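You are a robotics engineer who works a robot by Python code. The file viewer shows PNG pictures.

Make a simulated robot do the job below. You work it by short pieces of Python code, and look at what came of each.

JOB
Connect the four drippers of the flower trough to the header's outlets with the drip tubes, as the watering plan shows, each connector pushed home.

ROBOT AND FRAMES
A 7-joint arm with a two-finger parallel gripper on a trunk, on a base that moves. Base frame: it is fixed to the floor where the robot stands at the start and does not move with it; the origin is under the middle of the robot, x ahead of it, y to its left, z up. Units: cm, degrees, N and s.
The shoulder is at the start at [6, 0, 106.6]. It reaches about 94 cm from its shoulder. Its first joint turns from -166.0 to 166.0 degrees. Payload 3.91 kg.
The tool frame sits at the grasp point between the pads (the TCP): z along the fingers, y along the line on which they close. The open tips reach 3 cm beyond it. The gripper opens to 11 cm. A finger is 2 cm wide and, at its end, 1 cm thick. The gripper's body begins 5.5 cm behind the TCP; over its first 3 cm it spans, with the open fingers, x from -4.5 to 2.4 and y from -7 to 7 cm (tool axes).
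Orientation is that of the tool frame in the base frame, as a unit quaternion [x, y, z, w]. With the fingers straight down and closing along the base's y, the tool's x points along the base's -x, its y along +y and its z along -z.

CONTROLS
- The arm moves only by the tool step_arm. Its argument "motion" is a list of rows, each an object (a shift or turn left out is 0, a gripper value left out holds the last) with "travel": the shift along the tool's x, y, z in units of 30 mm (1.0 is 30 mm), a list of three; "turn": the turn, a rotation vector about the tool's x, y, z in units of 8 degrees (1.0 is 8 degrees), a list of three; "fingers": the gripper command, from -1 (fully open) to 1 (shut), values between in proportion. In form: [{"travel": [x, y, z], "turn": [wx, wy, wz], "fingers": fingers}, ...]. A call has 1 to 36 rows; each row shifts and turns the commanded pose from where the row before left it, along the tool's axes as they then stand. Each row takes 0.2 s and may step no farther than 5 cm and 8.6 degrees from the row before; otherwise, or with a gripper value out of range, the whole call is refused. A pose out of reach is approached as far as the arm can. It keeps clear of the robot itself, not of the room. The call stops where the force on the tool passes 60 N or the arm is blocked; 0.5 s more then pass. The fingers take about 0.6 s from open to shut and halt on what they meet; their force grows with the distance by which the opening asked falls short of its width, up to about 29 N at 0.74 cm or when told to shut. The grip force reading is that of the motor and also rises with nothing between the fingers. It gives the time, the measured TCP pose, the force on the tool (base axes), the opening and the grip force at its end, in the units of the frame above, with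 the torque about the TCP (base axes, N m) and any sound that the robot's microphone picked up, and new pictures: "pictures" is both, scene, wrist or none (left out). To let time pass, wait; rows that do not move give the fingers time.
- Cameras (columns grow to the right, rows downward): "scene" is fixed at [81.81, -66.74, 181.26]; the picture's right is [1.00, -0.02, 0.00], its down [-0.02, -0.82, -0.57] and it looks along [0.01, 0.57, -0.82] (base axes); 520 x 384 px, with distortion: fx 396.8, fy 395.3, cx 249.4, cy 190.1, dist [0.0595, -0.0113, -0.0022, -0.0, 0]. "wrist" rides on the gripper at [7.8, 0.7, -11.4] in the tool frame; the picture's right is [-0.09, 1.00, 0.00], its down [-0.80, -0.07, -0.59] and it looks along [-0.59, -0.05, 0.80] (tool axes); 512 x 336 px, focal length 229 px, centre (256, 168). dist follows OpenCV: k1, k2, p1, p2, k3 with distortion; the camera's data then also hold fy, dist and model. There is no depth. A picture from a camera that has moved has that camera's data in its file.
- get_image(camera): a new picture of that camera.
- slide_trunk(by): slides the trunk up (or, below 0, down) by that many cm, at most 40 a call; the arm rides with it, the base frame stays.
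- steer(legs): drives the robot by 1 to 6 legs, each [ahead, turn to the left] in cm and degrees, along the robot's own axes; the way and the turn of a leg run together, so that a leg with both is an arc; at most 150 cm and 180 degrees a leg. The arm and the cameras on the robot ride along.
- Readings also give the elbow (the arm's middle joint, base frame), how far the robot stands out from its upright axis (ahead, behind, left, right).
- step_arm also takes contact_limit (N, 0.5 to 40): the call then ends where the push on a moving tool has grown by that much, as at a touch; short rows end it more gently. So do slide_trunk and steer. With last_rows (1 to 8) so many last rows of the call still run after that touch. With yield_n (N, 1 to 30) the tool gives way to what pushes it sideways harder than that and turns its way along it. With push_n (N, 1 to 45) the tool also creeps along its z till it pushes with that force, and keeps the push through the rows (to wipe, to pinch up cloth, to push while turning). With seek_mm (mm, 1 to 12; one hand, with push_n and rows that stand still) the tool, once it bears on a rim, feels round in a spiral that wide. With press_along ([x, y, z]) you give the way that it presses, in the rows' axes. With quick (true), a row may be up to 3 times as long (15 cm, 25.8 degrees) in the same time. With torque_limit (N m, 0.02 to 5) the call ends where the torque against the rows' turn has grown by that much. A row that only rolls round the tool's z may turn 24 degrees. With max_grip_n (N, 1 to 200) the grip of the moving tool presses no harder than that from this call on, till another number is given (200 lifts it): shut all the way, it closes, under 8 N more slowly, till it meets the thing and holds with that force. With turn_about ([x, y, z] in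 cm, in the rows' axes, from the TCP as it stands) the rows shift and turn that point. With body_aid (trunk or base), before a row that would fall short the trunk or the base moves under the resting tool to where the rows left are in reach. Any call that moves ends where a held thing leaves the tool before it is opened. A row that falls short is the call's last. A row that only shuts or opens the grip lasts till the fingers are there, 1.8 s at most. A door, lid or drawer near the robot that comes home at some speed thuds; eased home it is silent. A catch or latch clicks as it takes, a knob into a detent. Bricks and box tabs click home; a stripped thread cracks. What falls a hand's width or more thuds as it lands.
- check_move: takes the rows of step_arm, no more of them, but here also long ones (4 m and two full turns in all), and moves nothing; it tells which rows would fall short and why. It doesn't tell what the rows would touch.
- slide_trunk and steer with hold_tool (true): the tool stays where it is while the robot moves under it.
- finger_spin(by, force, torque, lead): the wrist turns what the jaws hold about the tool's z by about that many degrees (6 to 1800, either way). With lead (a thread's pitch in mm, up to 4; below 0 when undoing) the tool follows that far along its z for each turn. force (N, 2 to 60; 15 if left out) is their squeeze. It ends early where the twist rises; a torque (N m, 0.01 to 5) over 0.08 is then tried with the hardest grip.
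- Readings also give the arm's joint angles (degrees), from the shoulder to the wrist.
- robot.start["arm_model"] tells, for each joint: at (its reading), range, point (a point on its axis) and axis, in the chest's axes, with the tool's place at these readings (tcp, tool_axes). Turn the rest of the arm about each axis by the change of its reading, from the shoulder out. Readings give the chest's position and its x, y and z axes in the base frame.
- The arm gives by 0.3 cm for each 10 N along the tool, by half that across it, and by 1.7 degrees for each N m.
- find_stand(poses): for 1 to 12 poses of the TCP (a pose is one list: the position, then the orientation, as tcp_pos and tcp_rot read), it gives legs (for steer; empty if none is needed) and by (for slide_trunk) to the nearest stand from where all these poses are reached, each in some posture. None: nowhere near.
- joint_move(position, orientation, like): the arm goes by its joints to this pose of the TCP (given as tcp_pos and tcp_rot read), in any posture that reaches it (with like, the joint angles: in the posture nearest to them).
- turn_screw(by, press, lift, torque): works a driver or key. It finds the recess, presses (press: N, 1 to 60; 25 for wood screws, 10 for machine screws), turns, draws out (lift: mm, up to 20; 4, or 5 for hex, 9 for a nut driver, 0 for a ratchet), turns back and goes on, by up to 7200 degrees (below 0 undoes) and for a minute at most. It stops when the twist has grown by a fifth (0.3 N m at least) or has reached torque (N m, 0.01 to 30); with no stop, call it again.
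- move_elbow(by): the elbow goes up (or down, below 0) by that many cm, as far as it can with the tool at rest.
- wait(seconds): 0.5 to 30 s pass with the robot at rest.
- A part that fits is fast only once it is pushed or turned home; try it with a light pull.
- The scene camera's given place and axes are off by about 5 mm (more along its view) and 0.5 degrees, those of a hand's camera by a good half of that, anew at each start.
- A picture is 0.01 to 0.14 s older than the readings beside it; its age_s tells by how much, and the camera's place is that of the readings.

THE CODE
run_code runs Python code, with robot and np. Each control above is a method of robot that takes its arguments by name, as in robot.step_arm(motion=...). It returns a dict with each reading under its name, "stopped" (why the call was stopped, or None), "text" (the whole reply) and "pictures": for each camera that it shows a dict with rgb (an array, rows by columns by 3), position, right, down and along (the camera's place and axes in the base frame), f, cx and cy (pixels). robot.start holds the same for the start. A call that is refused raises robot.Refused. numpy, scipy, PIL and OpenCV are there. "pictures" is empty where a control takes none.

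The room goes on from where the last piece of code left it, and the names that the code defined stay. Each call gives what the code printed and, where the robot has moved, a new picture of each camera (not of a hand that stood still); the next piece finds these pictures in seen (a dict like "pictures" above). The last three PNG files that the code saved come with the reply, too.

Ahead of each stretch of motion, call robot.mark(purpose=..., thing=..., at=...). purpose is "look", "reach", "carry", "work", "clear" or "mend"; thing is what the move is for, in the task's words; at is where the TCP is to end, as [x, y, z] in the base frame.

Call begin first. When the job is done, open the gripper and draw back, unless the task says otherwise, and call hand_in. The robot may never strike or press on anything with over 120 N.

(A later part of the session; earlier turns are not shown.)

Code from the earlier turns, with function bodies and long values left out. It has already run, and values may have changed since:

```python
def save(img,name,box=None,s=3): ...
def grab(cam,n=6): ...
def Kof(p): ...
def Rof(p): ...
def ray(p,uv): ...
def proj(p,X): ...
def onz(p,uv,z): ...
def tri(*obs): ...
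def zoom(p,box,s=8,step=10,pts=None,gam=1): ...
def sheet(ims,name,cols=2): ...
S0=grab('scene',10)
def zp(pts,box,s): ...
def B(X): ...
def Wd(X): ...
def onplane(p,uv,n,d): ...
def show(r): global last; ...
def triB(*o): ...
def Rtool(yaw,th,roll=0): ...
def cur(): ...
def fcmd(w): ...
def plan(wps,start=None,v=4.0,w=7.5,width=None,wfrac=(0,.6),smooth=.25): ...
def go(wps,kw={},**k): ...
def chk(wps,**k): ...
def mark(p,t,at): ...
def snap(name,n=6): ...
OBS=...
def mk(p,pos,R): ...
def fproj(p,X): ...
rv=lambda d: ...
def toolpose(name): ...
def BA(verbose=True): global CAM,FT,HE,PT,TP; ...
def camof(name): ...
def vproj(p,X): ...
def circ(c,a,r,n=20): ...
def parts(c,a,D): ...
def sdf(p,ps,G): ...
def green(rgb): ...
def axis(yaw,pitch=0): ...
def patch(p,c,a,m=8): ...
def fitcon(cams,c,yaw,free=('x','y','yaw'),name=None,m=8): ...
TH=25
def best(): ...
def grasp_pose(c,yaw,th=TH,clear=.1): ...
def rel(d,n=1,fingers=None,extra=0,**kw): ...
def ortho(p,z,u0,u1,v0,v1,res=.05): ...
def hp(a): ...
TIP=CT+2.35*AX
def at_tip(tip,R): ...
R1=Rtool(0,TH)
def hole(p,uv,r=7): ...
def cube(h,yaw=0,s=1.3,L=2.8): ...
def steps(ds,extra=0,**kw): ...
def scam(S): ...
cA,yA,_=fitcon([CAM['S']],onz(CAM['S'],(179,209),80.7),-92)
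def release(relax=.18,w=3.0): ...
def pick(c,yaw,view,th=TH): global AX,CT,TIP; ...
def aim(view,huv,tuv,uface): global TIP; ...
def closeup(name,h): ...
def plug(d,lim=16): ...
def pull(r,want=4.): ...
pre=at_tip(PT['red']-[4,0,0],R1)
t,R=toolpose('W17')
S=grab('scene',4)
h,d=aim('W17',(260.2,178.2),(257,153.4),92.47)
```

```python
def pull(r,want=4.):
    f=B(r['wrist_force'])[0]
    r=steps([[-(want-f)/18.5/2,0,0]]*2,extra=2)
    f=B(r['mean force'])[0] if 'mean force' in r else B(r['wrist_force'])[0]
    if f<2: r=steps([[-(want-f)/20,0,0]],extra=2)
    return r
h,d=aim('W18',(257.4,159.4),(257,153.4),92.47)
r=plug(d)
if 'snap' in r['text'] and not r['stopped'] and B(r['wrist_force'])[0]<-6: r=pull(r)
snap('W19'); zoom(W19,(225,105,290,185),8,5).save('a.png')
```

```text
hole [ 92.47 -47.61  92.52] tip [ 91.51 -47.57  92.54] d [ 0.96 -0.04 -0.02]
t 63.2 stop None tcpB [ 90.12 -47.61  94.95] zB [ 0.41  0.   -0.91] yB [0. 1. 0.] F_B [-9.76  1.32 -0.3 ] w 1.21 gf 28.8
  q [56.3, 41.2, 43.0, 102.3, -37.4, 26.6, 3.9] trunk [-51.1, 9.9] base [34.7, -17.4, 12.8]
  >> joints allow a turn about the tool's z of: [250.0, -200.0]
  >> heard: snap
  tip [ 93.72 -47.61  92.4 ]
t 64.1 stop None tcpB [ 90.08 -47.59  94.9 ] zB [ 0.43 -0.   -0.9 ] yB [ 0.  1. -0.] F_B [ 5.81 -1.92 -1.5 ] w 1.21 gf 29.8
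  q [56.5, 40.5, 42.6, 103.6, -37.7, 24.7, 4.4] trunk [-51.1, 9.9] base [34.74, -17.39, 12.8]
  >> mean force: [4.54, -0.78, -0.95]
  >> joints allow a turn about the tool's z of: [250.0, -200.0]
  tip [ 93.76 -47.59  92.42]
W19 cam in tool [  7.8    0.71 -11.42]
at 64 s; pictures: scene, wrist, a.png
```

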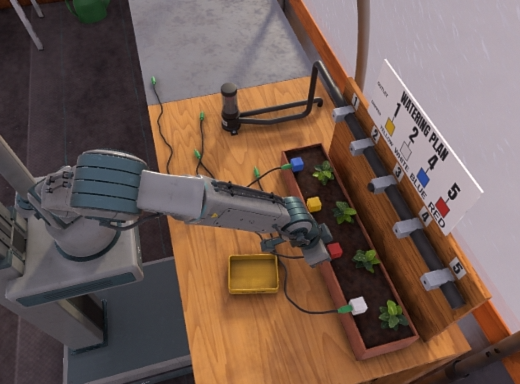

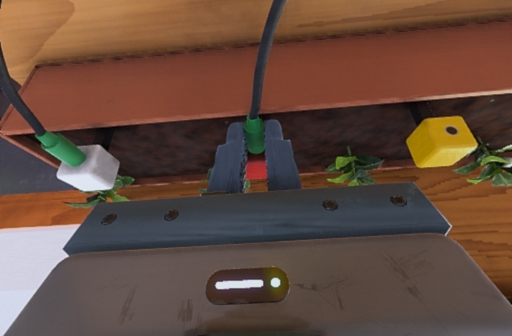

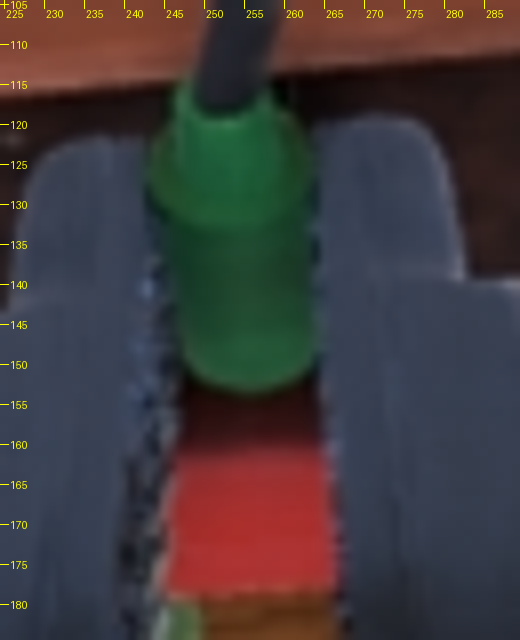

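```python
cA,yA,_=fitcon([camof('W16')],cA,yA,free=('x','y'))
cA=np.array([58.7,-18.35,80.7]); yA=-90.5
g,Rg=grasp_pose(cA,yA)
t,R=best()
path=[(t+[-1,0,4],R1),(t+[-8,5,7],Rtool(-15,TH)),(g+[8,-2,10],Rtool(-75,TH)),(g+[0,0,4],Rg)]
chk(path+[(g,Rg),(g+[2,-3,6],Rtool(-85,TH)),(np.array([71,-30,94.]),Rtool(-50,TH)),at_tip(PT['yellow']-[4,0,0],R1)])
print(last['elbow'],last['stands out'])
```

```text
{'x': 58.75, 'y': -18.41} cost 7.2
13 every row is in reach
[61.76, -32.59, 133.73] [62.8, 25.0, 25.8, 28.9]
at 64 s; pictures: scene, wrist
```

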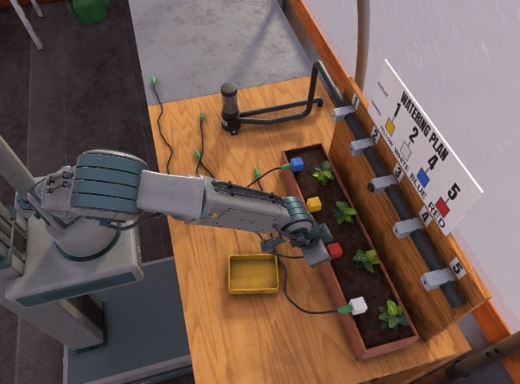

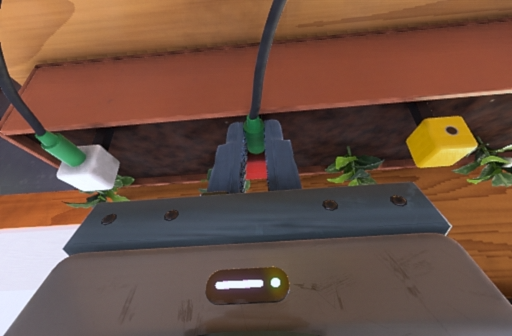

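```python
mark('clear','drip tube connector in the red dripper',path[0][0])
release(.22,2.6)
mark('reach','fourth drip tube connector',g)
go(path,start=best())
snap('W20')
cA,yA,_=fitcon([camof('W20')],cA,yA,name='b.png',m=12)
S=grab('scene',4); zoom(S,(140,70,380,330),5,10).save('a.png')
```

```text
t 65.1 stop None tcpB [ 89.94 -47.52  94.92] zB [ 0.42  0.   -0.91] yB [0. 1. 0.] F_B [0.22 0.05 0.2 ] w 2.61 gf 0.1
  q [56.8, 40.8, 43.1, 103.3, -37.4, 25.2, 3.8] trunk [-51.1, 9.9] base [34.71, -17.4, 12.8]
  >> joints allow a turn about the tool's z of: [250.0, -200.0]
t 68.8 stop None tcpB [ 58.72 -17.02  87.07] zB [-0.   -0.42 -0.91] yB [ 1. -0. -0.] F_B [ 0.32 -0.8  -0.3 ] w 2.61 gf 0.0
  q [-24.4, 24.9, 13.5, 146.2, -47.6, 35.4, 172.2] trunk [-51.1, 9.9] base [34.71, -17.4, 12.8]
  >> joints allow a turn about the tool's z of: [120.0, -360.0]
  err [ 0.   -0.02 -0.17] [0.03 0.11 0.23] rows 16
W20 cam in tool [  7.71   0.47 -11.52]
{'x': 58.67, 'y': -18.49, 'yaw': -89.89} cost 12.3
at 69 s; pictures: scene, wrist, b.png, a.png
```

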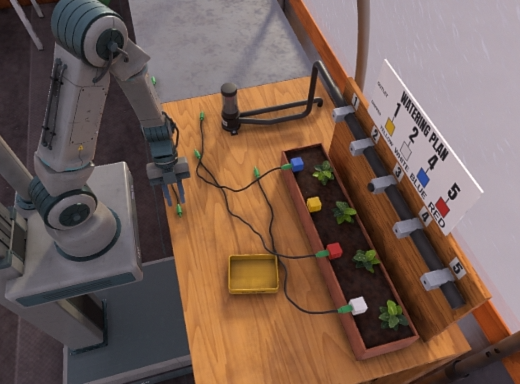

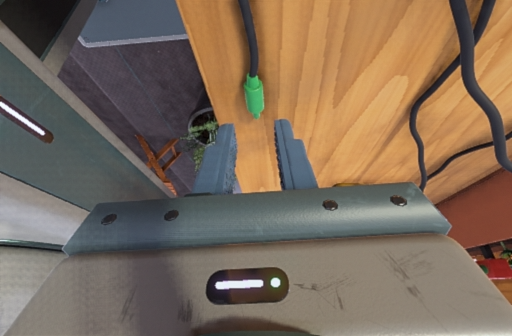

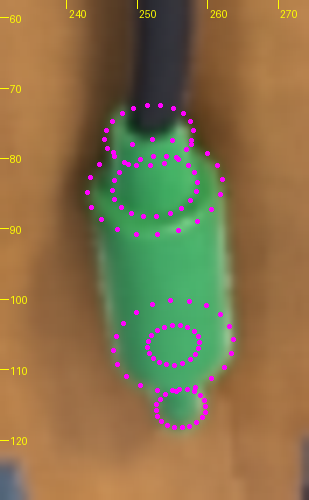

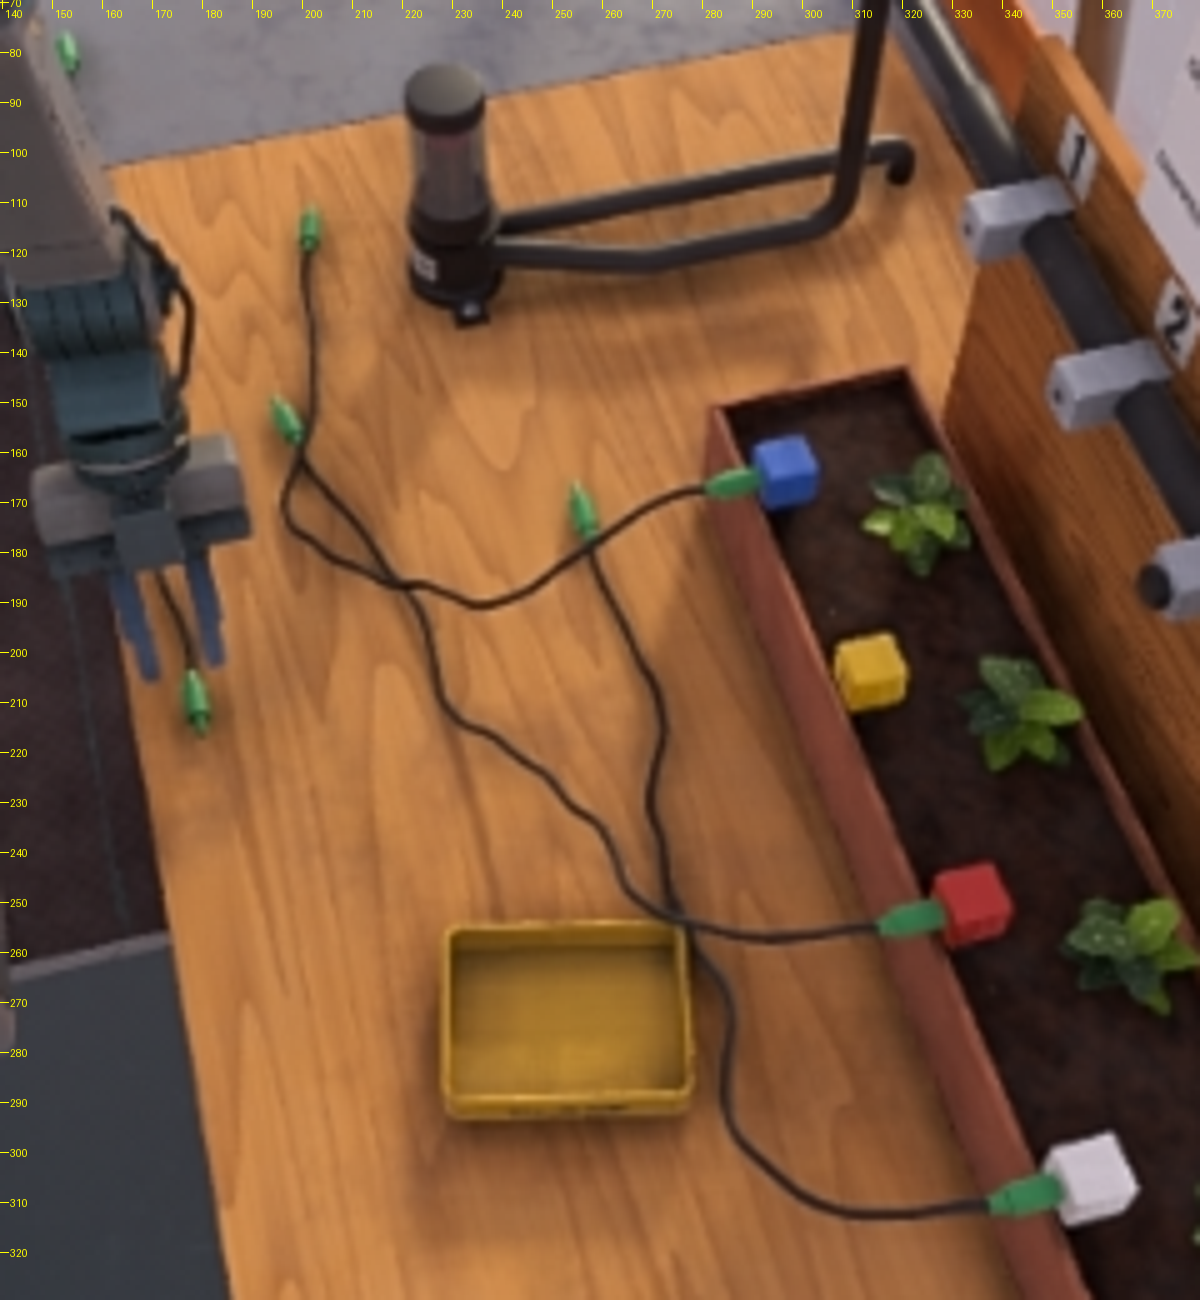

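```python
g,Rg=grasp_pose(cA,yA,clear=-.02)
res=robot.check_move(motion=plan([(g,Rg)],v=2.5)); print(res['text'])
if 'every row is in reach' in res['text']: pick(cA,yA,'W20')
```

```text
every row is in reach
t 69.7 stop None tcpB [ 58.63 -17.1   83.98] zB [-0.01 -0.42 -0.91] yB [ 1. -0. -0.] F_B [-0.46  0.21  0.2 ] w 2.61 gf 0.1
  q [-38.5, 30.8, -2.0, 145.8, -46.4, 26.5, 171.8] trunk [-51.1, 9.9] base [34.71, -17.4, 12.8]
  >> joints allow a turn about the tool's z of: [120.0, -360.0]
  err [-0.04  0.04  0.16] [-0.06  0.22 -0.31] rows 3
t 70.5 stop None tcpB [ 58.91 -17.18  83.16] zB [-0.01 -0.42 -0.91] yB [ 1. -0. -0.] F_B [ 0.56 -0.24  0.  ] w 2.61 gf 0.0
  q [-41.2, 32.4, -5.2, 145.6, -45.8, 24.3, 171.3] trunk [-51.1, 9.9] base [34.71, -17.4, 12.8]
  >> joints allow a turn about the tool's z of: [110.0, -360.0]
t 71.1 stop None tcpB [ 58.93 -17.2   83.17] zB [-0.01 -0.42 -0.91] yB [ 1. -0. -0.] F_B [ 0.03 -0.32 -0.1 ] w 1.27 gf 29.0
  q [-41.1, 32.4, -5.2, 145.6, -45.8, 24.3, 171.3] trunk [-51.1, 9.9] base [34.71, -17.4, 12.8]
  >> mean force: [-0.01, -0.03, -0.14]
  >> joints allow a turn about the tool's z of: [110.0, -360.0]
WG cam in tool [  7.77   0.46 -11.47]
off [ 0.15 -0.05  0.09]
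{'x': 58.8, 'y': -18.46} cost 50.9
CT from before [-0.11 -0.13  2.82] now [-0.08 -0.01  2.81]
at 71 s; pictures: scene, wrist, a.png
```

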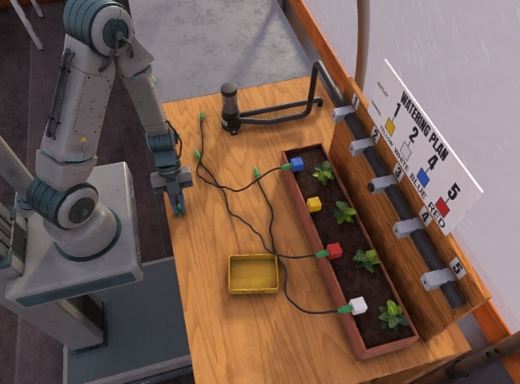

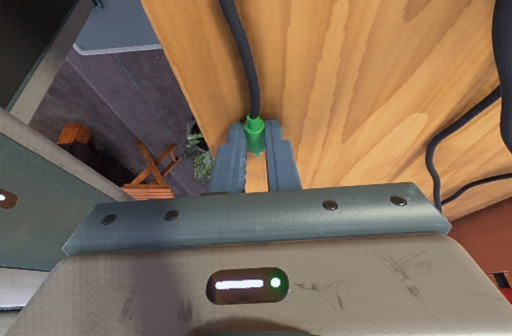

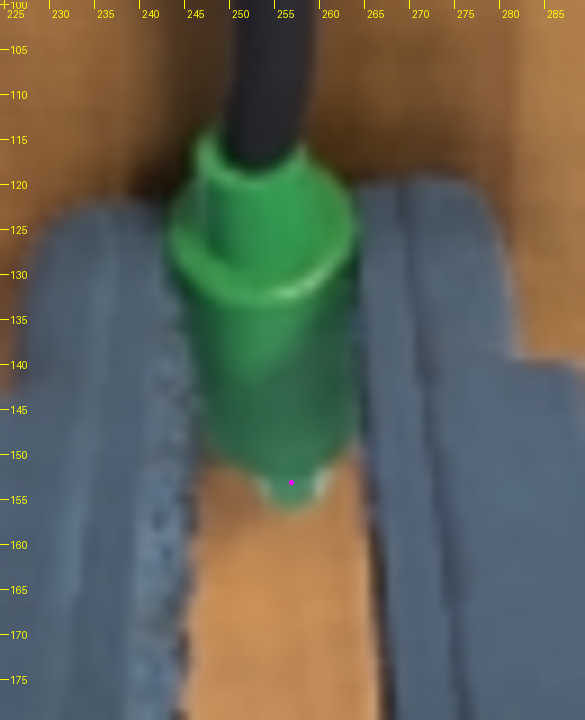

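```python
yel=np.array([92.48,-33.62,92.5])
pre=at_tip(yel-[4,0,0],R1); t,R=toolpose('WG')
mark('carry','fourth drip tube connector to the yellow dripper',pre[0])
path=[(t+[2.5,-1.5,3],Rtool(-84,TH)),(np.array([72,-31,92.]),Rtool(-50,TH)),pre]
print(robot.check_move(motion=plan(path,start=(t,R),v=3.5))['text'])
go(path,start=(t,R),v=3.5)
snap('W21'); t,R=toolpose('W21')
zoom(W21,(225,105,290,195),9,pts=vproj(camof('W21'),[yel,t+R@TIP])).save('a.png')
```

```text
every row is in reach
t 74.6 stop None tcpB [ 84.82 -33.69  95.19] zB [ 0.43  0.   -0.9 ] yB [-0.  1.  0.] F_B [-0.1   0.44  0.3 ] w 1.27 gf 29.0
  q [42.2, 27.1, 37.1, 122.2, -46.2, 14.6, 30.1] trunk [-51.1, 9.9] base [34.71, -17.4, 12.8]
  >> joints allow a turn about the tool's z of: [250.0, -220.0]
  err [-0.04 -0.07  0.18] [ 0.   -0.25  0.1 ] rows 15
W21 cam in tool [  7.84   0.75 -11.42]
at 75 s; pictures: scene, wrist, a.png
```

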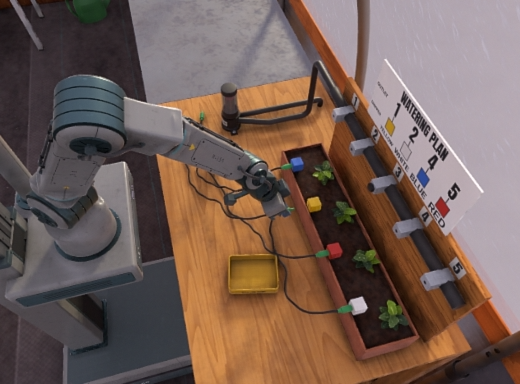

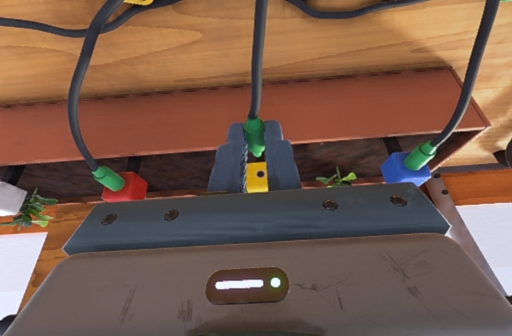

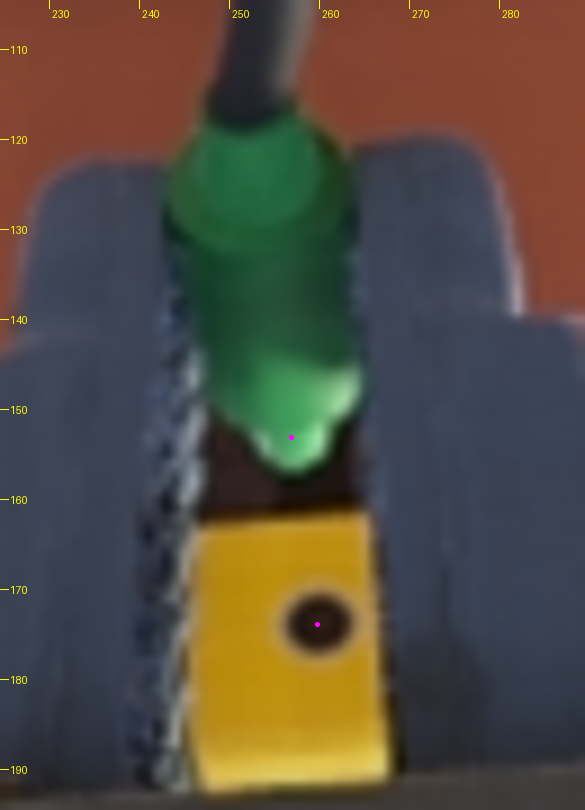

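```python
h,d=aim('W21',(259.9,173.7),(256.9,153.2),92.48)
mark('work','fourth drip tube connector into the yellow dripper',at_tip(h+[1.3,0,0],R1)[0])
r=rel(d-[.9,0,0],n=3)
closeup('W22',h)
```

```text
hole [ 92.48 -33.61  92.48] tip [ 88.44 -33.63  92.71] d [ 4.04  0.03 -0.23]
t 75.7 stop None tcpB [ 88.01 -33.6   94.84] zB [ 0.43  0.   -0.9 ] yB [-0.  1.  0.] F_B [-0.1   0.02 -0.9 ] w 1.27 gf 29.4
  q [39.5, 31.0, 36.1, 116.4, -46.2, 17.2, 29.7] trunk [-51.1, 9.9] base [34.71, -17.4, 12.8]
  >> joints allow a turn about the tool's z of: [240.0, -220.0]
W22 cam in tool [  7.88   0.68 -11.35]
tip [ 91.62 -33.6   92.31]
at 76 s; pictures: scene, wrist, a.png
```

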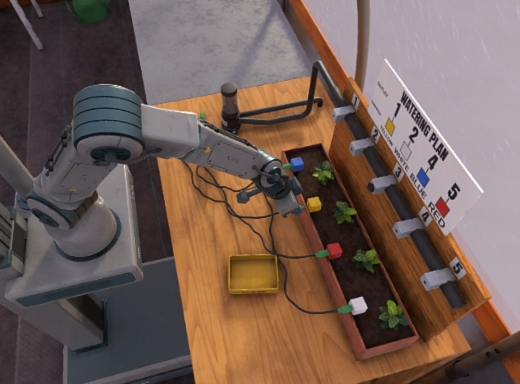

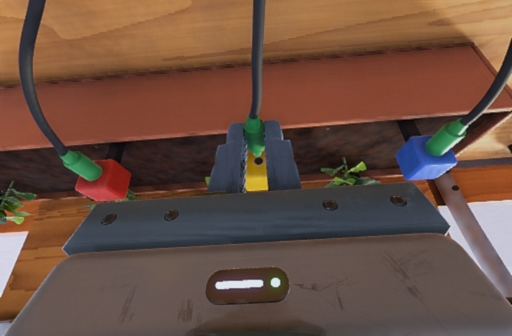

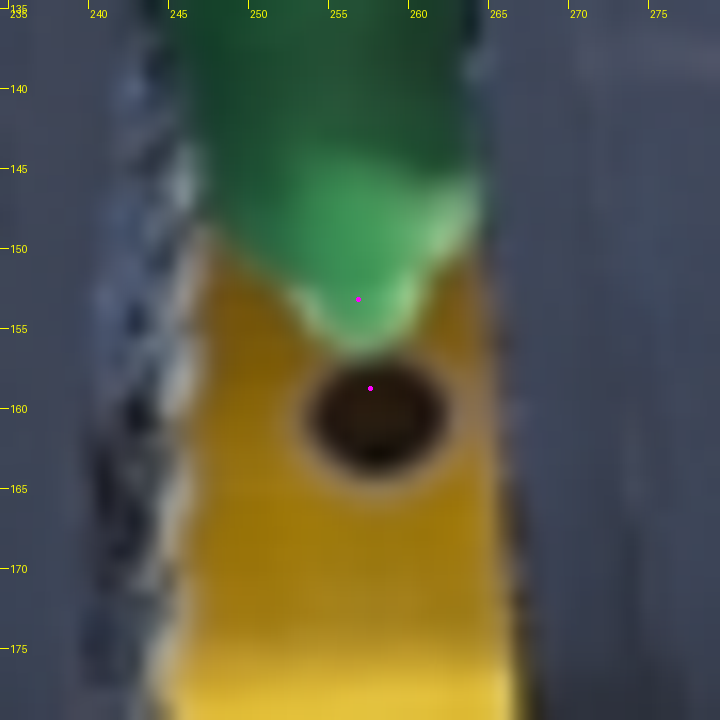

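```python
h,d=aim('W22',(258,160.5),(256.9,153.2),92.5)
r=plug(d)
if 'snap' in r['text'] and not r['stopped'] and B(r['wrist_force'])[0]<-6: r=pull(r)
snap('W23'); zoom(W23,(225,105,290,185),8,5).save('a.png')
```

```text
hole [ 92.5  -33.57  92.47] tip [ 91.62 -33.6   92.31] d [0.88 0.02 0.16]
t 79.6 stop None tcpB [ 90.1  -33.57  94.92] zB [ 0.42  0.   -0.91] yB [-0.  1.  0.] F_B [-11.8   1.4   1.5] w 1.27 gf 29.6
  q [39.6, 34.2, 38.3, 111.5, -46.6, 21.4, 29.2] trunk [-51.1, 9.9] base [34.7, -17.4, 12.8]
  >> joints allow a turn about the tool's z of: [240.0, -220.0]
  >> heard: snap
  tip [ 93.69 -33.56  92.38]
t 80.5 stop None tcpB [ 90.05 -33.56  94.87] zB [ 0.43  0.   -0.9 ] yB [-0.  1. -0.] F_B [ 5.89 -2.04 -0.7 ] w 1.27 gf 29.2
  q [39.2, 33.3, 37.2, 112.7, -47.3, 19.4, 30.2] trunk [-51.1, 9.9] base [34.74, -17.39, 12.8]
  >> mean force: [5.6, 0.63, -1.33]
  >> joints allow a turn about the tool's z of: [240.0, -220.0]
  tip [ 93.69 -33.51  92.45]
W23 cam in tool [  7.79   0.77 -11.49]
at 81 s; pictures: scene, wrist, a.png
```

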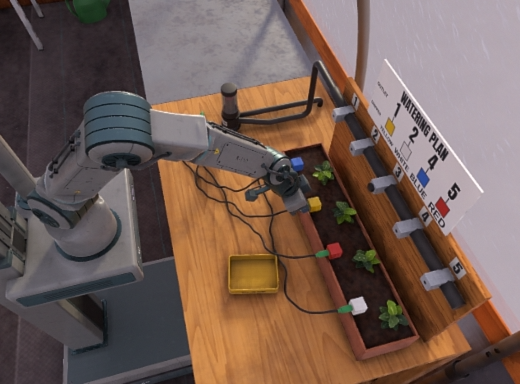

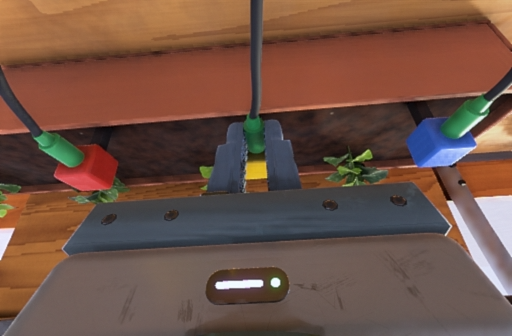

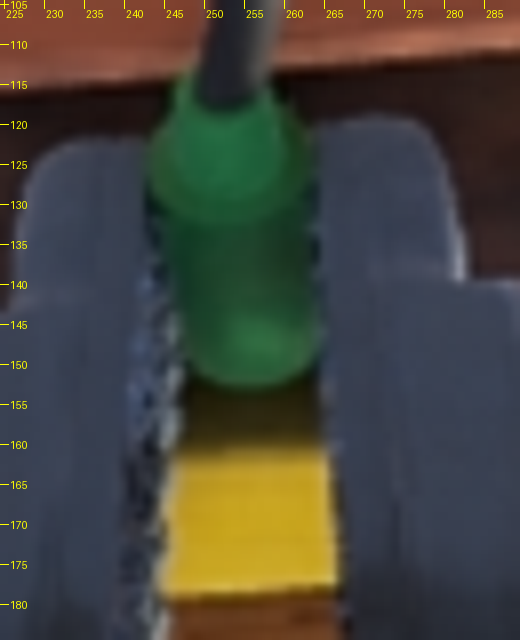

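```python
t,R=best()
path=[(t+[-1,0,4],R1),(t+[-8,7,7],Rtool(15,TH)),(np.array([64,2,98.]),Rtool(80,TH)),(np.array([61,9,94.]),Rtool(90,TH))]
res=robot.check_move(motion=plan(path)); print(res['text'])
if 'every row is in reach' in res['text']:
    mark('clear','drip tube connector in the yellow dripper',path[0][0])
    release(.26,2.6)
    mark('reach',"loose connector of the yellow dripper's tube",[61,13,83.2])
    go(path,start=best())
    snap('W24')
    S=grab('scene',4); zoom(S,(140,70,380,330),5,10).save('a.png')
```

```text
every row is in reach
t 81.3 stop None tcpB [ 90.04 -33.58  94.98] zB [ 0.43  0.01 -0.91] yB [-0.  1.  0.] F_B [-0.3   0.89  0.1 ] w 2.64 gf 0.0
  q [39.7, 33.6, 38.0, 112.3, -46.6, 20.4, 29.5] trunk [-51.1, 9.9] base [34.7, -17.4, 12.8]
  >> joints allow a turn about the tool's z of: [240.0, -220.0]
t 85.0 stop None tcpB [60.8   9.11 93.91] zB [ 0.01  0.42 -0.91] yB [-1.    0.   -0.01] F_B [-0.02 -0.51 -0.3 ] w 2.64 gf 0.1
  q [5.2, 32.8, 61.0, 132.7, -48.8, 15.3, 1.5] trunk [-51.1, 9.9] base [34.71, -17.4, 12.8]
  >> joints allow a turn about the tool's z of: [270.0, -200.0]
  err [-0.2   0.11 -0.09] [ 0.04 -0.41 -0.08] rows 16
W24 cam in tool [  7.81   0.76 -11.33]
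at 85 s; pictures: scene, wrist, a.png
```

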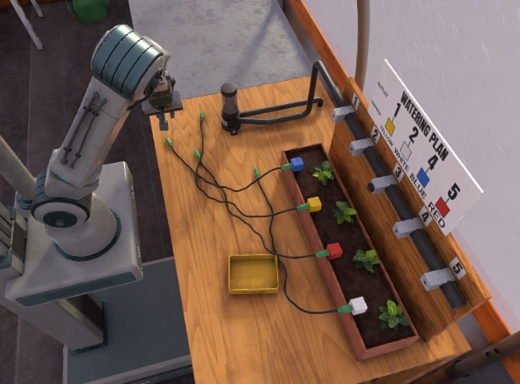

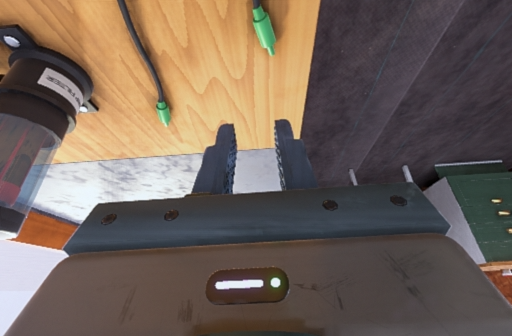

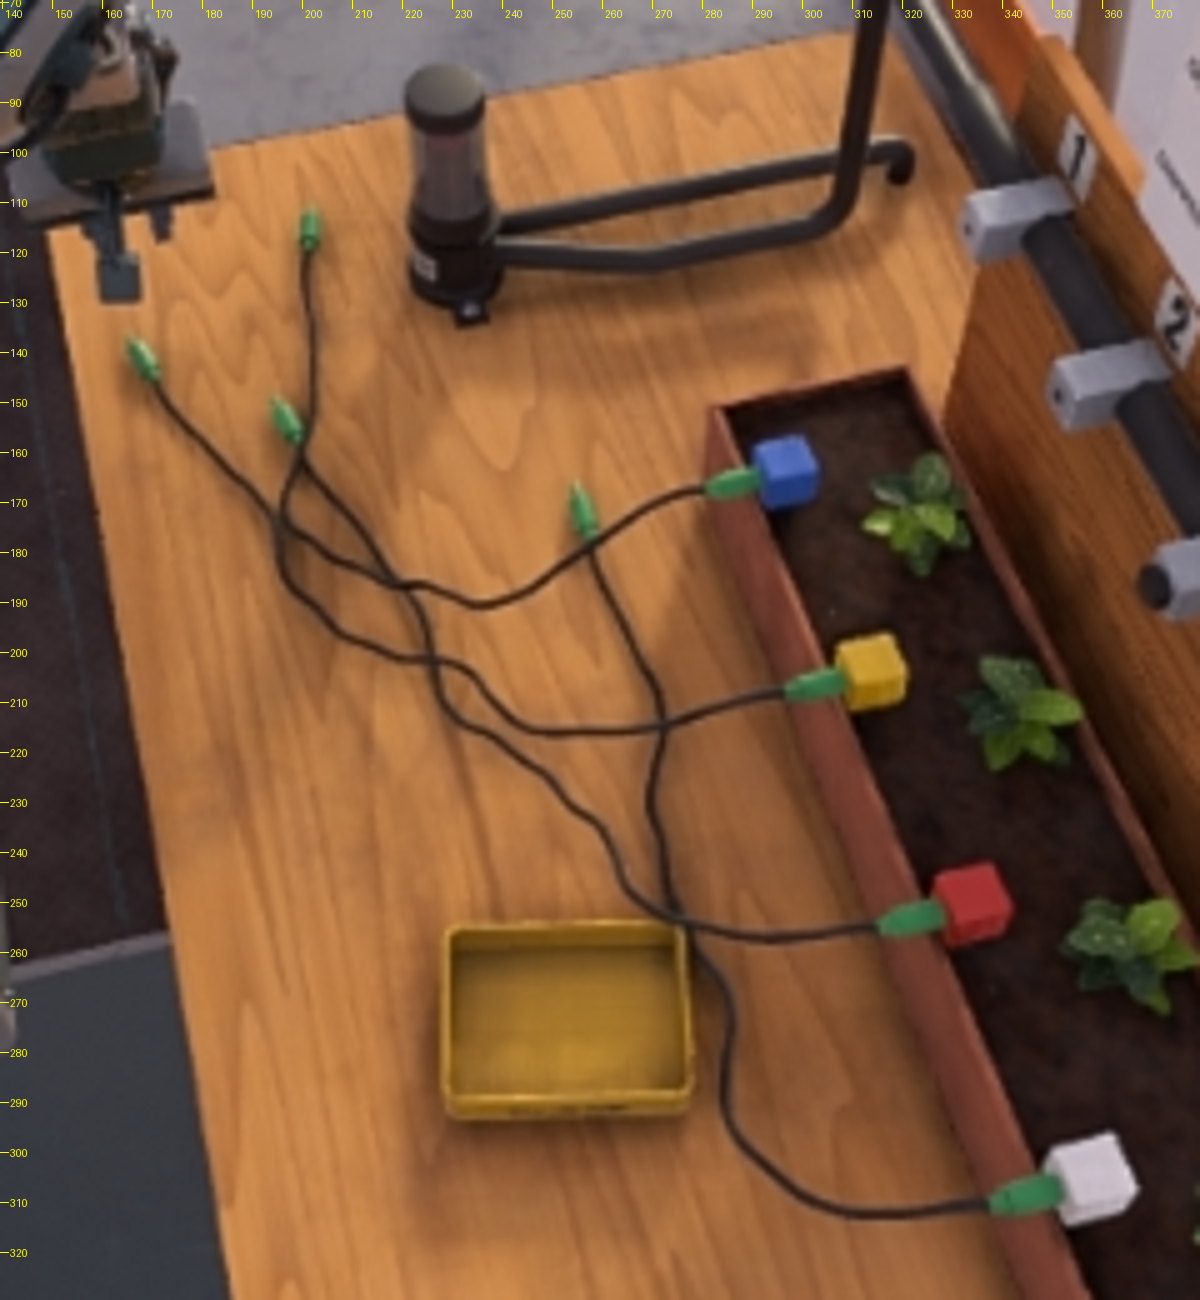

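```python
p=camof('W24')
cA2,yA2,_=fitcon([p],onz(p,(264,30),80.7),102,name='b.png',m=12)
fitcon([scam(S)],cA2,yA2)
cC2,yC2,_=fitcon([p],onz(p,(163,112),80.7),75,m=12)
g,Rg=grasp_pose(cA2,yA2)
mark('reach',"loose connector of the yellow dripper's tube",g)
go([(g+[0,0,3.5],Rg)],start=toolpose('W24'))
snap('W25')
cA2,yA2,_=fitcon([camof('W25')],cA2,yA2,name='a.png',m=12)
```

```text
{'x': 59.55, 'y': 9.46, 'yaw': 105.88} cost 9.2
{'x': 59.89, 'y': 9.15, 'yaw': 101.88} cost 2.0
{'x': 72.64, 'y': 18.58, 'yaw': 74.82} cost 5.1
t 86.3 stop None tcpB [60.02  8.13 86.54] zB [-0.12  0.41 -0.91] yB [-0.96 -0.27  0.  ] F_B [ 1.1  -0.99 -0.3 ] w 2.64 gf 0.1
  q [1.0, 44.6, 52.8, 132.0, -59.4, 12.6, -9.7] trunk [-51.1, 9.9] base [34.71, -17.4, 12.8]
  >> joints allow a turn about the tool's z of: [310.0, -180.0]
  err [ 0.1  -0.03 -0.2 ] [-0.02  0.03 -0.06] rows 4
W25 cam in tool [  7.69   0.55 -11.53]
{'x': 59.61, 'y': 9.49, 'yaw': 105.74} cost 13.4
at 86 s; pictures: scene, wrist, b.png, a.png
```

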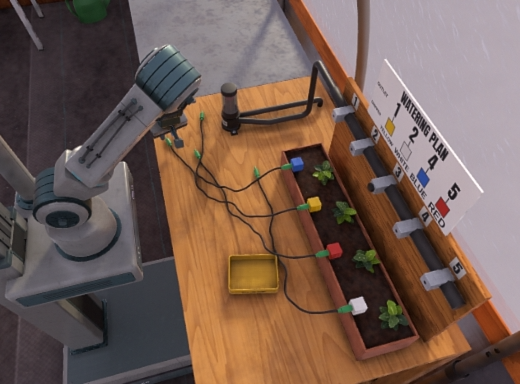

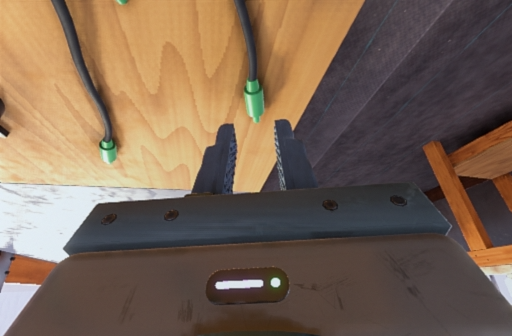

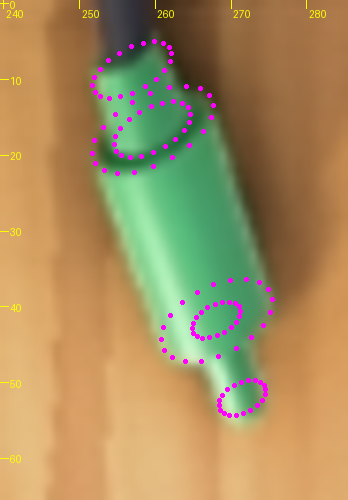

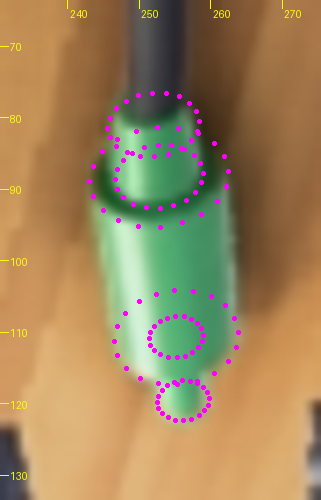

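```python
pick(cA2,yA2,'W25')
SC=CAM['S']; U=np.array([1.,0,0])
f1,f2=onz(SC,(424.5,341.5),80),onz(SC,(328.5,152),80); print('board foot',f1,f2); ub=(f1[0]+f2[0])/2
print('block roots',[onplane(SC,u,U,ub) for u in [(448,267.5),(454.8,279.5),(417,217.3),(423,227.5),(369.5,137.5),(374.3,145.3),(350.5,105),(354.5,111.5)]])
print('sign',[onplane(SC,u,U,ub) for u in [(385.5,59),(483,192),(445,235)]])
OUV={1:(333,115),2:(351.2,148.5),4:(395.7,230.3),5:(424.4,281.7)}
for z in (109,110,111,112): print(z,[onz(SC,u,z) for u in OUV.values()])
```

```text
t 87.2 stop None tcpB [60.01  7.95 83.9 ] zB [-0.12  0.41 -0.91] yB [-0.96 -0.27  0.  ] F_B [ 0.26  0.24 -0.5 ] w 2.64 gf 0.0
  q [-5.9, 44.9, 43.6, 131.7, -63.0, 6.4, -6.7] trunk [-51.1, 9.9] base [34.71, -17.4, 12.8]
  >> joints allow a turn about the tool's z of: [310.0, -180.0]
  err [ 0.04 -0.24  0.08] [0.08 0.13 0.03] rows 3
t 88.1 stop None tcpB [59.99  8.41 83.14] zB [-0.11  0.41 -0.91] yB [-0.96 -0.27 -0.  ] F_B [ 0.39 -0.09  1.3 ] w 2.64 gf 0.0
  q [-8.2, 44.9, 41.2, 131.4, -63.5, 4.8, -5.9] trunk [-51.1, 9.9] base [34.71, -17.4, 12.8]
  >> joints allow a turn about the tool's z of: [320.0, -180.0]
t 88.6 stop None tcpB [60.    8.17 83.25] zB [-0.11  0.41 -0.91] yB [-0.96 -0.27 -0.  ] F_B [-0.22 -0.05  0.3 ] w 1.24 gf 29.1
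  q [-7.9, 45.0, 41.3, 131.4, -63.5, 4.9, -6.1] trunk [-51.1, 9.9] base [34.71, -17.4, 12.8]
  >> mean force: [-0.17, 0.42, -0.08]
  >> joints allow a turn about the tool's z of: [320.0, -180.0]
WG cam in tool [  7.74   0.64 -11.27]
off [0.03 0.04 0.09]
{'x': 59.67, 'y': 9.46} cost 29.2
CT from before [-0.13  0.03  2.83] now [-0.09 -0.02  2.81]
board foot [110.16 -70.61  80.  ] [110.16  -8.66  80.  ]
block roots [array([110.16, -62.27, 105.4 ]), array([110.16, -64.82, 105.24]), array([110.16, -50.03, 105.21]), array([110.16, -52.64, 105.16]), array([110.16, -25.74, 105.25]), array([110.16, -28.51, 105.33]), array([110.16, -13.65, 105.3 ]), array([110.16, -16.28, 105.38])]
sign [array([110.16, -21.7 , 125.78]), array([110.16, -57.56, 125.74]), array([110.16, -57.44, 110.45])]
109 [array([102.3 , -19.19, 109.  ]), array([102.31, -30.65, 109.  ]), array([102.22, -53.38, 109.  ]), array([102.24, -64.74, 109.  ])]
110 [array([101.76, -20.08, 110.  ]), array([101.77, -31.39, 110.  ]), array([101.68, -53.8 , 110.  ]), array([101.7, -65. , 110. ])]
111 [array([101.22, -20.98, 111.  ]), array([101.23, -32.12, 111.  ]), array([101.15, -54.23, 111.  ]), array([101.17, -65.27, 111.  ])]
112 [array([100.69, -21.88, 112.  ]), array([100.69, -32.86, 112.  ]), array([100.61, -54.65, 112.  ]), array([100.63, -65.53, 112.  ])]
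at 89 s; pictures: scene, wrist, a.png
```

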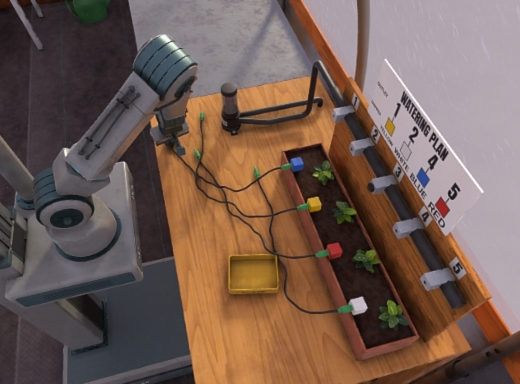

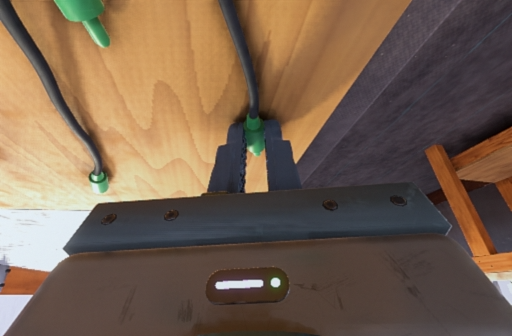

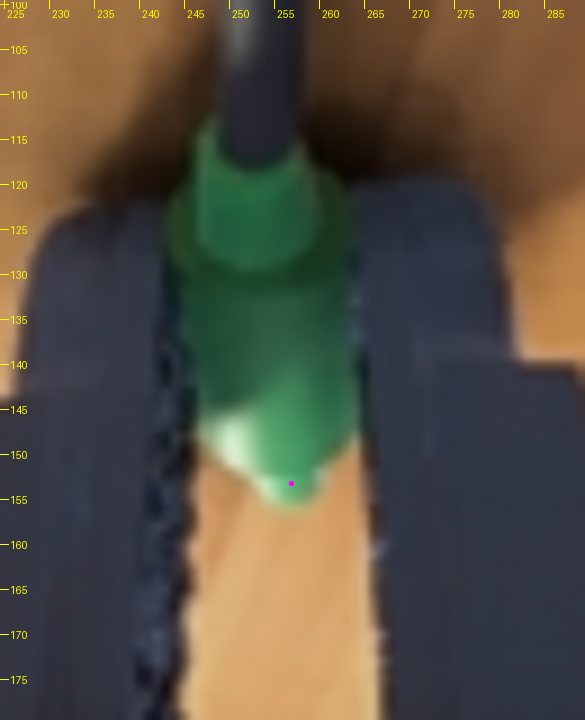

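```python
OUT={k:onz(SC,u,104) for k,u in OUV.items()}; print(OUT)
pre=at_tip(OUT[1]+[-5,0,1],R1); t,R=toolpose('WG')
path=[(t+[1.2,-3,5.5],Rtool(98,TH)),(np.array([71,-13,100.]),Rtool(55,TH)),(np.array([86,-19,107.]),Rtool(18,TH)),pre]
res=robot.check_move(motion=plan(path,start=(t,R),v=3.5)); print(res['text'])
if 'every row is in reach' in res['text']:
    mark('carry',"yellow dripper's tube to outlet 1",pre[0])
    go(path,start=(t,R),v=3.5)
    snap('W26'); t,R=toolpose('W26')
    zoom(W26,(60,100,310,215),5,pts=vproj(camof('W26'),[OUT[1],OUT[2],t+R@TIP])).save('a.png')
```

```text
{1: array([104.99, -14.7 , 104.  ]), 2: array([104.99, -26.96, 104.  ]), 4: array([104.9 , -51.27, 104.  ]), 5: array([104.92, -63.41, 104.  ])}
every row is in reach
t 92.9 stop None tcpB [ 96.61 -14.88 107.44] zB [ 0.41 -0.   -0.91] yB [ 0.01  1.   -0.  ] F_B [ 0.1  -0.02  0.2 ] w 1.23 gf 29.1
  q [19.7, 34.0, 46.2, 90.2, -43.2, 47.0, 40.9] trunk [-51.1, 9.9] base [34.71, -17.4, 12.8]
  >> joints allow a turn about the tool's z of: [200.0, -230.0]
  err [ 0.27 -0.18 -0.07] [-0.06  0.49 -0.29] rows 19
W26 cam in tool [  7.81   0.8  -11.46]
at 93 s; pictures: scene, wrist, a.png
```

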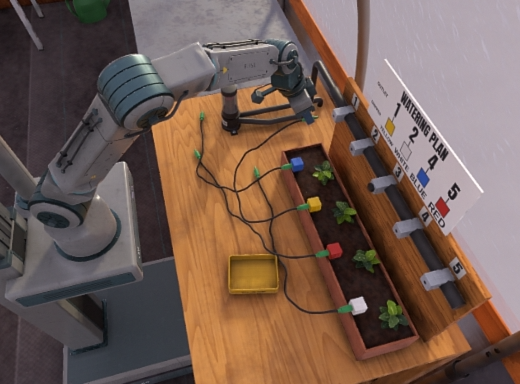

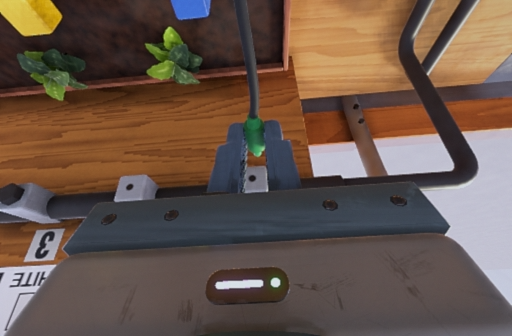

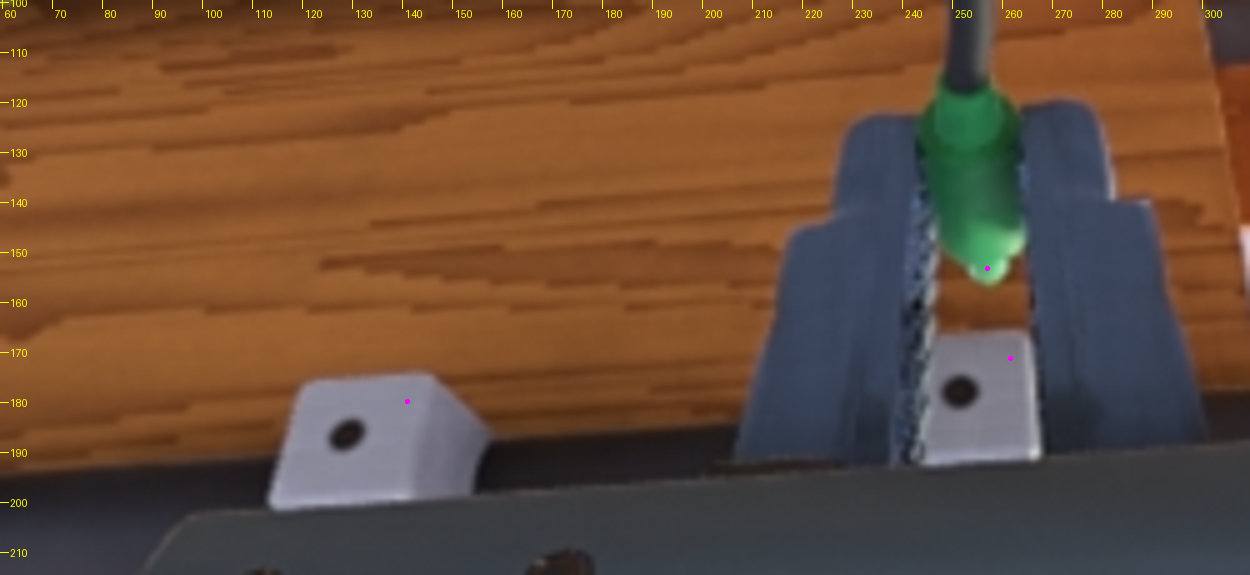

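```python
OBS['o1']={'S':OUV[1],'W26':hole(W26,(251.5,177.7),6)}
OBS['o2']={'S':OUV[2],'W26':hole(W26,(129,186.3),7)}
OBS['yellow'].update(W13=hole(W13,(93,173)),W17=hole(W17,(413,167.5)),W15=hole(W15,(159,143),5))
OBS['red']['W17']=(260.2,178.2)
BA(['white','red','yellow','o1','o2'])
zo=(PT['o1'][2]+PT['o2'][2])/2
OUT={k:onz(CAM['S'],u,zo) for k,u in OUV.items()}; print(OUT)
sheet([zoom(W26,(105,165,165,210),10,5,vproj(CAM['W26'],cube(PT['o2'],L=5.6))),zoom(S0,(410,258,470,303),10,5,vproj(CAM['S'],cube(OUT[5],L=5.6))),zoom(S0,(322,95,382,160),10,5,vproj(CAM['S'],np.r_[cube(OUT[1],L=5.6),cube(OUT[2],L=5.6)])),zoom(W26,(230,135,285,195),10,5)],'a.png')
```

```text
hole [251.51 177.93] size [7.25 6.38]
hole [128.94 186.54] size [6.88 6.12]
hole [ 93.21 173.17] size [8.38 7.25]
hole [412.47 167.56] size [8.25 6.62]
hole [158.84 141.65] size [4.25 4.12]
cost 25.1 he [-0.3  -0.04  0.02 -0.34  0.02 -0.19] scene [-0.26  0.27 -0.27 -0.    0.38 -0.36] finger [0.94 2.83]
white [ 92.35 -61.58  92.55] sd [0.13 0.07 0.14] {'S': [-0.0, 0.2], 'W2': [0.1, 0.1], 'W6': [0.0, -0.0]}
yellow [ 92.5  -33.65  92.49] sd [0.09 0.07 0.12] {'S': [0.0, 0.1], 'W2': [0.1, -0.0], 'W13': [0.0, -0.0], 'W17': [-0.0, 0.1], 'W15': [-0.0, -0.0]}
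red [ 92.46 -47.61  92.48] sd [0.1  0.06 0.12] {'S': [0.0, -0.5], 'W2': [0.1, 0.1], 'W6': [-0.1, 0.1], 'W10': [-0.0, -0.1], 'W7': [0.1, -0.0], 'W17': [-0.1, -0.1]}
o1 [104.4  -15.66 104.99] sd [0.21 0.09 0.17] {'S': [-0.0, 0.1], 'W26': [0.0, 0.0]}
o2 [104.45 -27.68 104.95] sd [0.15 0.12 0.15] {'S': [-0.0, 0.0], 'W26': [0.0, 0.0]}
{1: array([104.44, -15.59, 104.97]), 2: array([104.45, -27.68, 104.97]), 4: array([104.37, -51.67, 104.97]), 5: array([104.39, -63.65, 104.97])}
at 93 s; pictures: a.png
```

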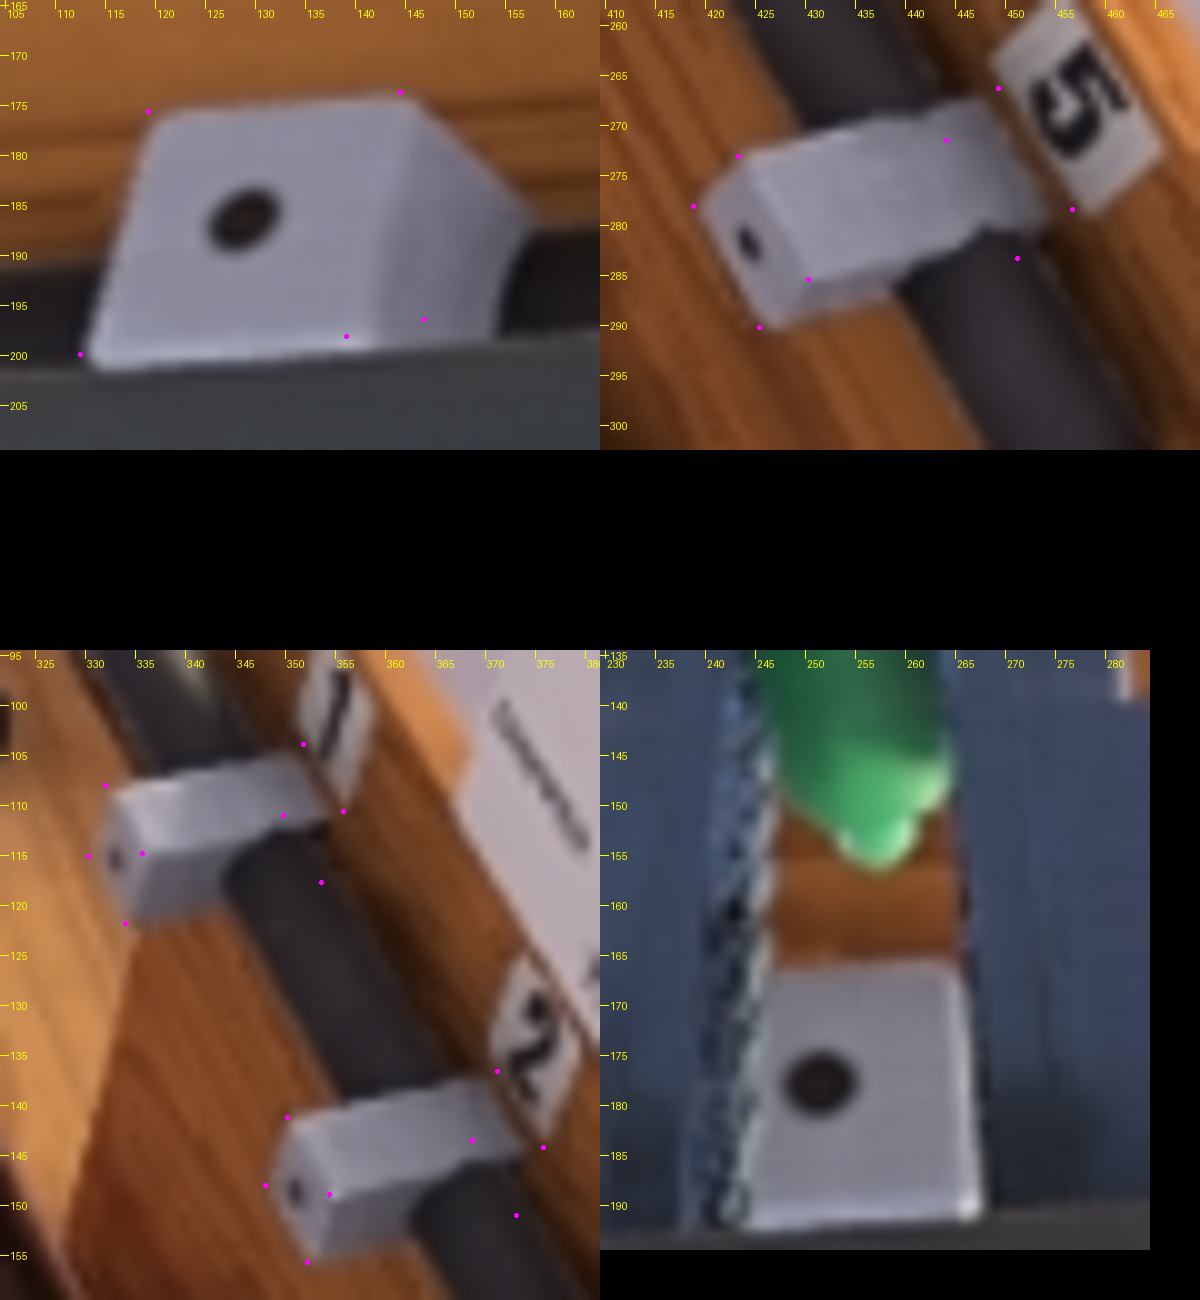

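```python
OUT={k:np.array([104.47,-15.65-12*(k-1),105.]) for k in OUV}
h,d=aim('W26',(251.5,177.9),(257,152.9),104.47)
mark('work',"yellow dripper's tube into outlet 1",at_tip(h+[1.3,0,0],R1)[0])
go([at_tip(h-[.9,0,0],R1)],start=TP['W26'],v=2)
closeup('W27',h)
```

```text
hole [104.47 -15.67 104.95] tip [100.23 -14.83 104.92] d [ 4.24 -0.84  0.03]
t 94.1 stop None tcpB [ 99.84 -15.64 107.34] zB [ 0.42 -0.   -0.91] yB [ 0.  1. -0.] F_B [-0.12  0.34 -0.2 ] w 1.23 gf 28.9
  q [17.8, 38.1, 44.8, 83.2, -43.8, 49.2, 38.1] trunk [-51.1, 9.9] base [34.71, -17.4, 12.8]
  >> joints allow a turn about the tool's z of: [200.0, -220.0]
  err [-0.09  0.04 -0.14] [-0.14  0.02 -0.18] rows 4
W27 cam in tool [  7.74   0.83 -11.49]
tip [103.49 -15.57 104.86]
at 94 s; pictures: scene, wrist, a.png
```

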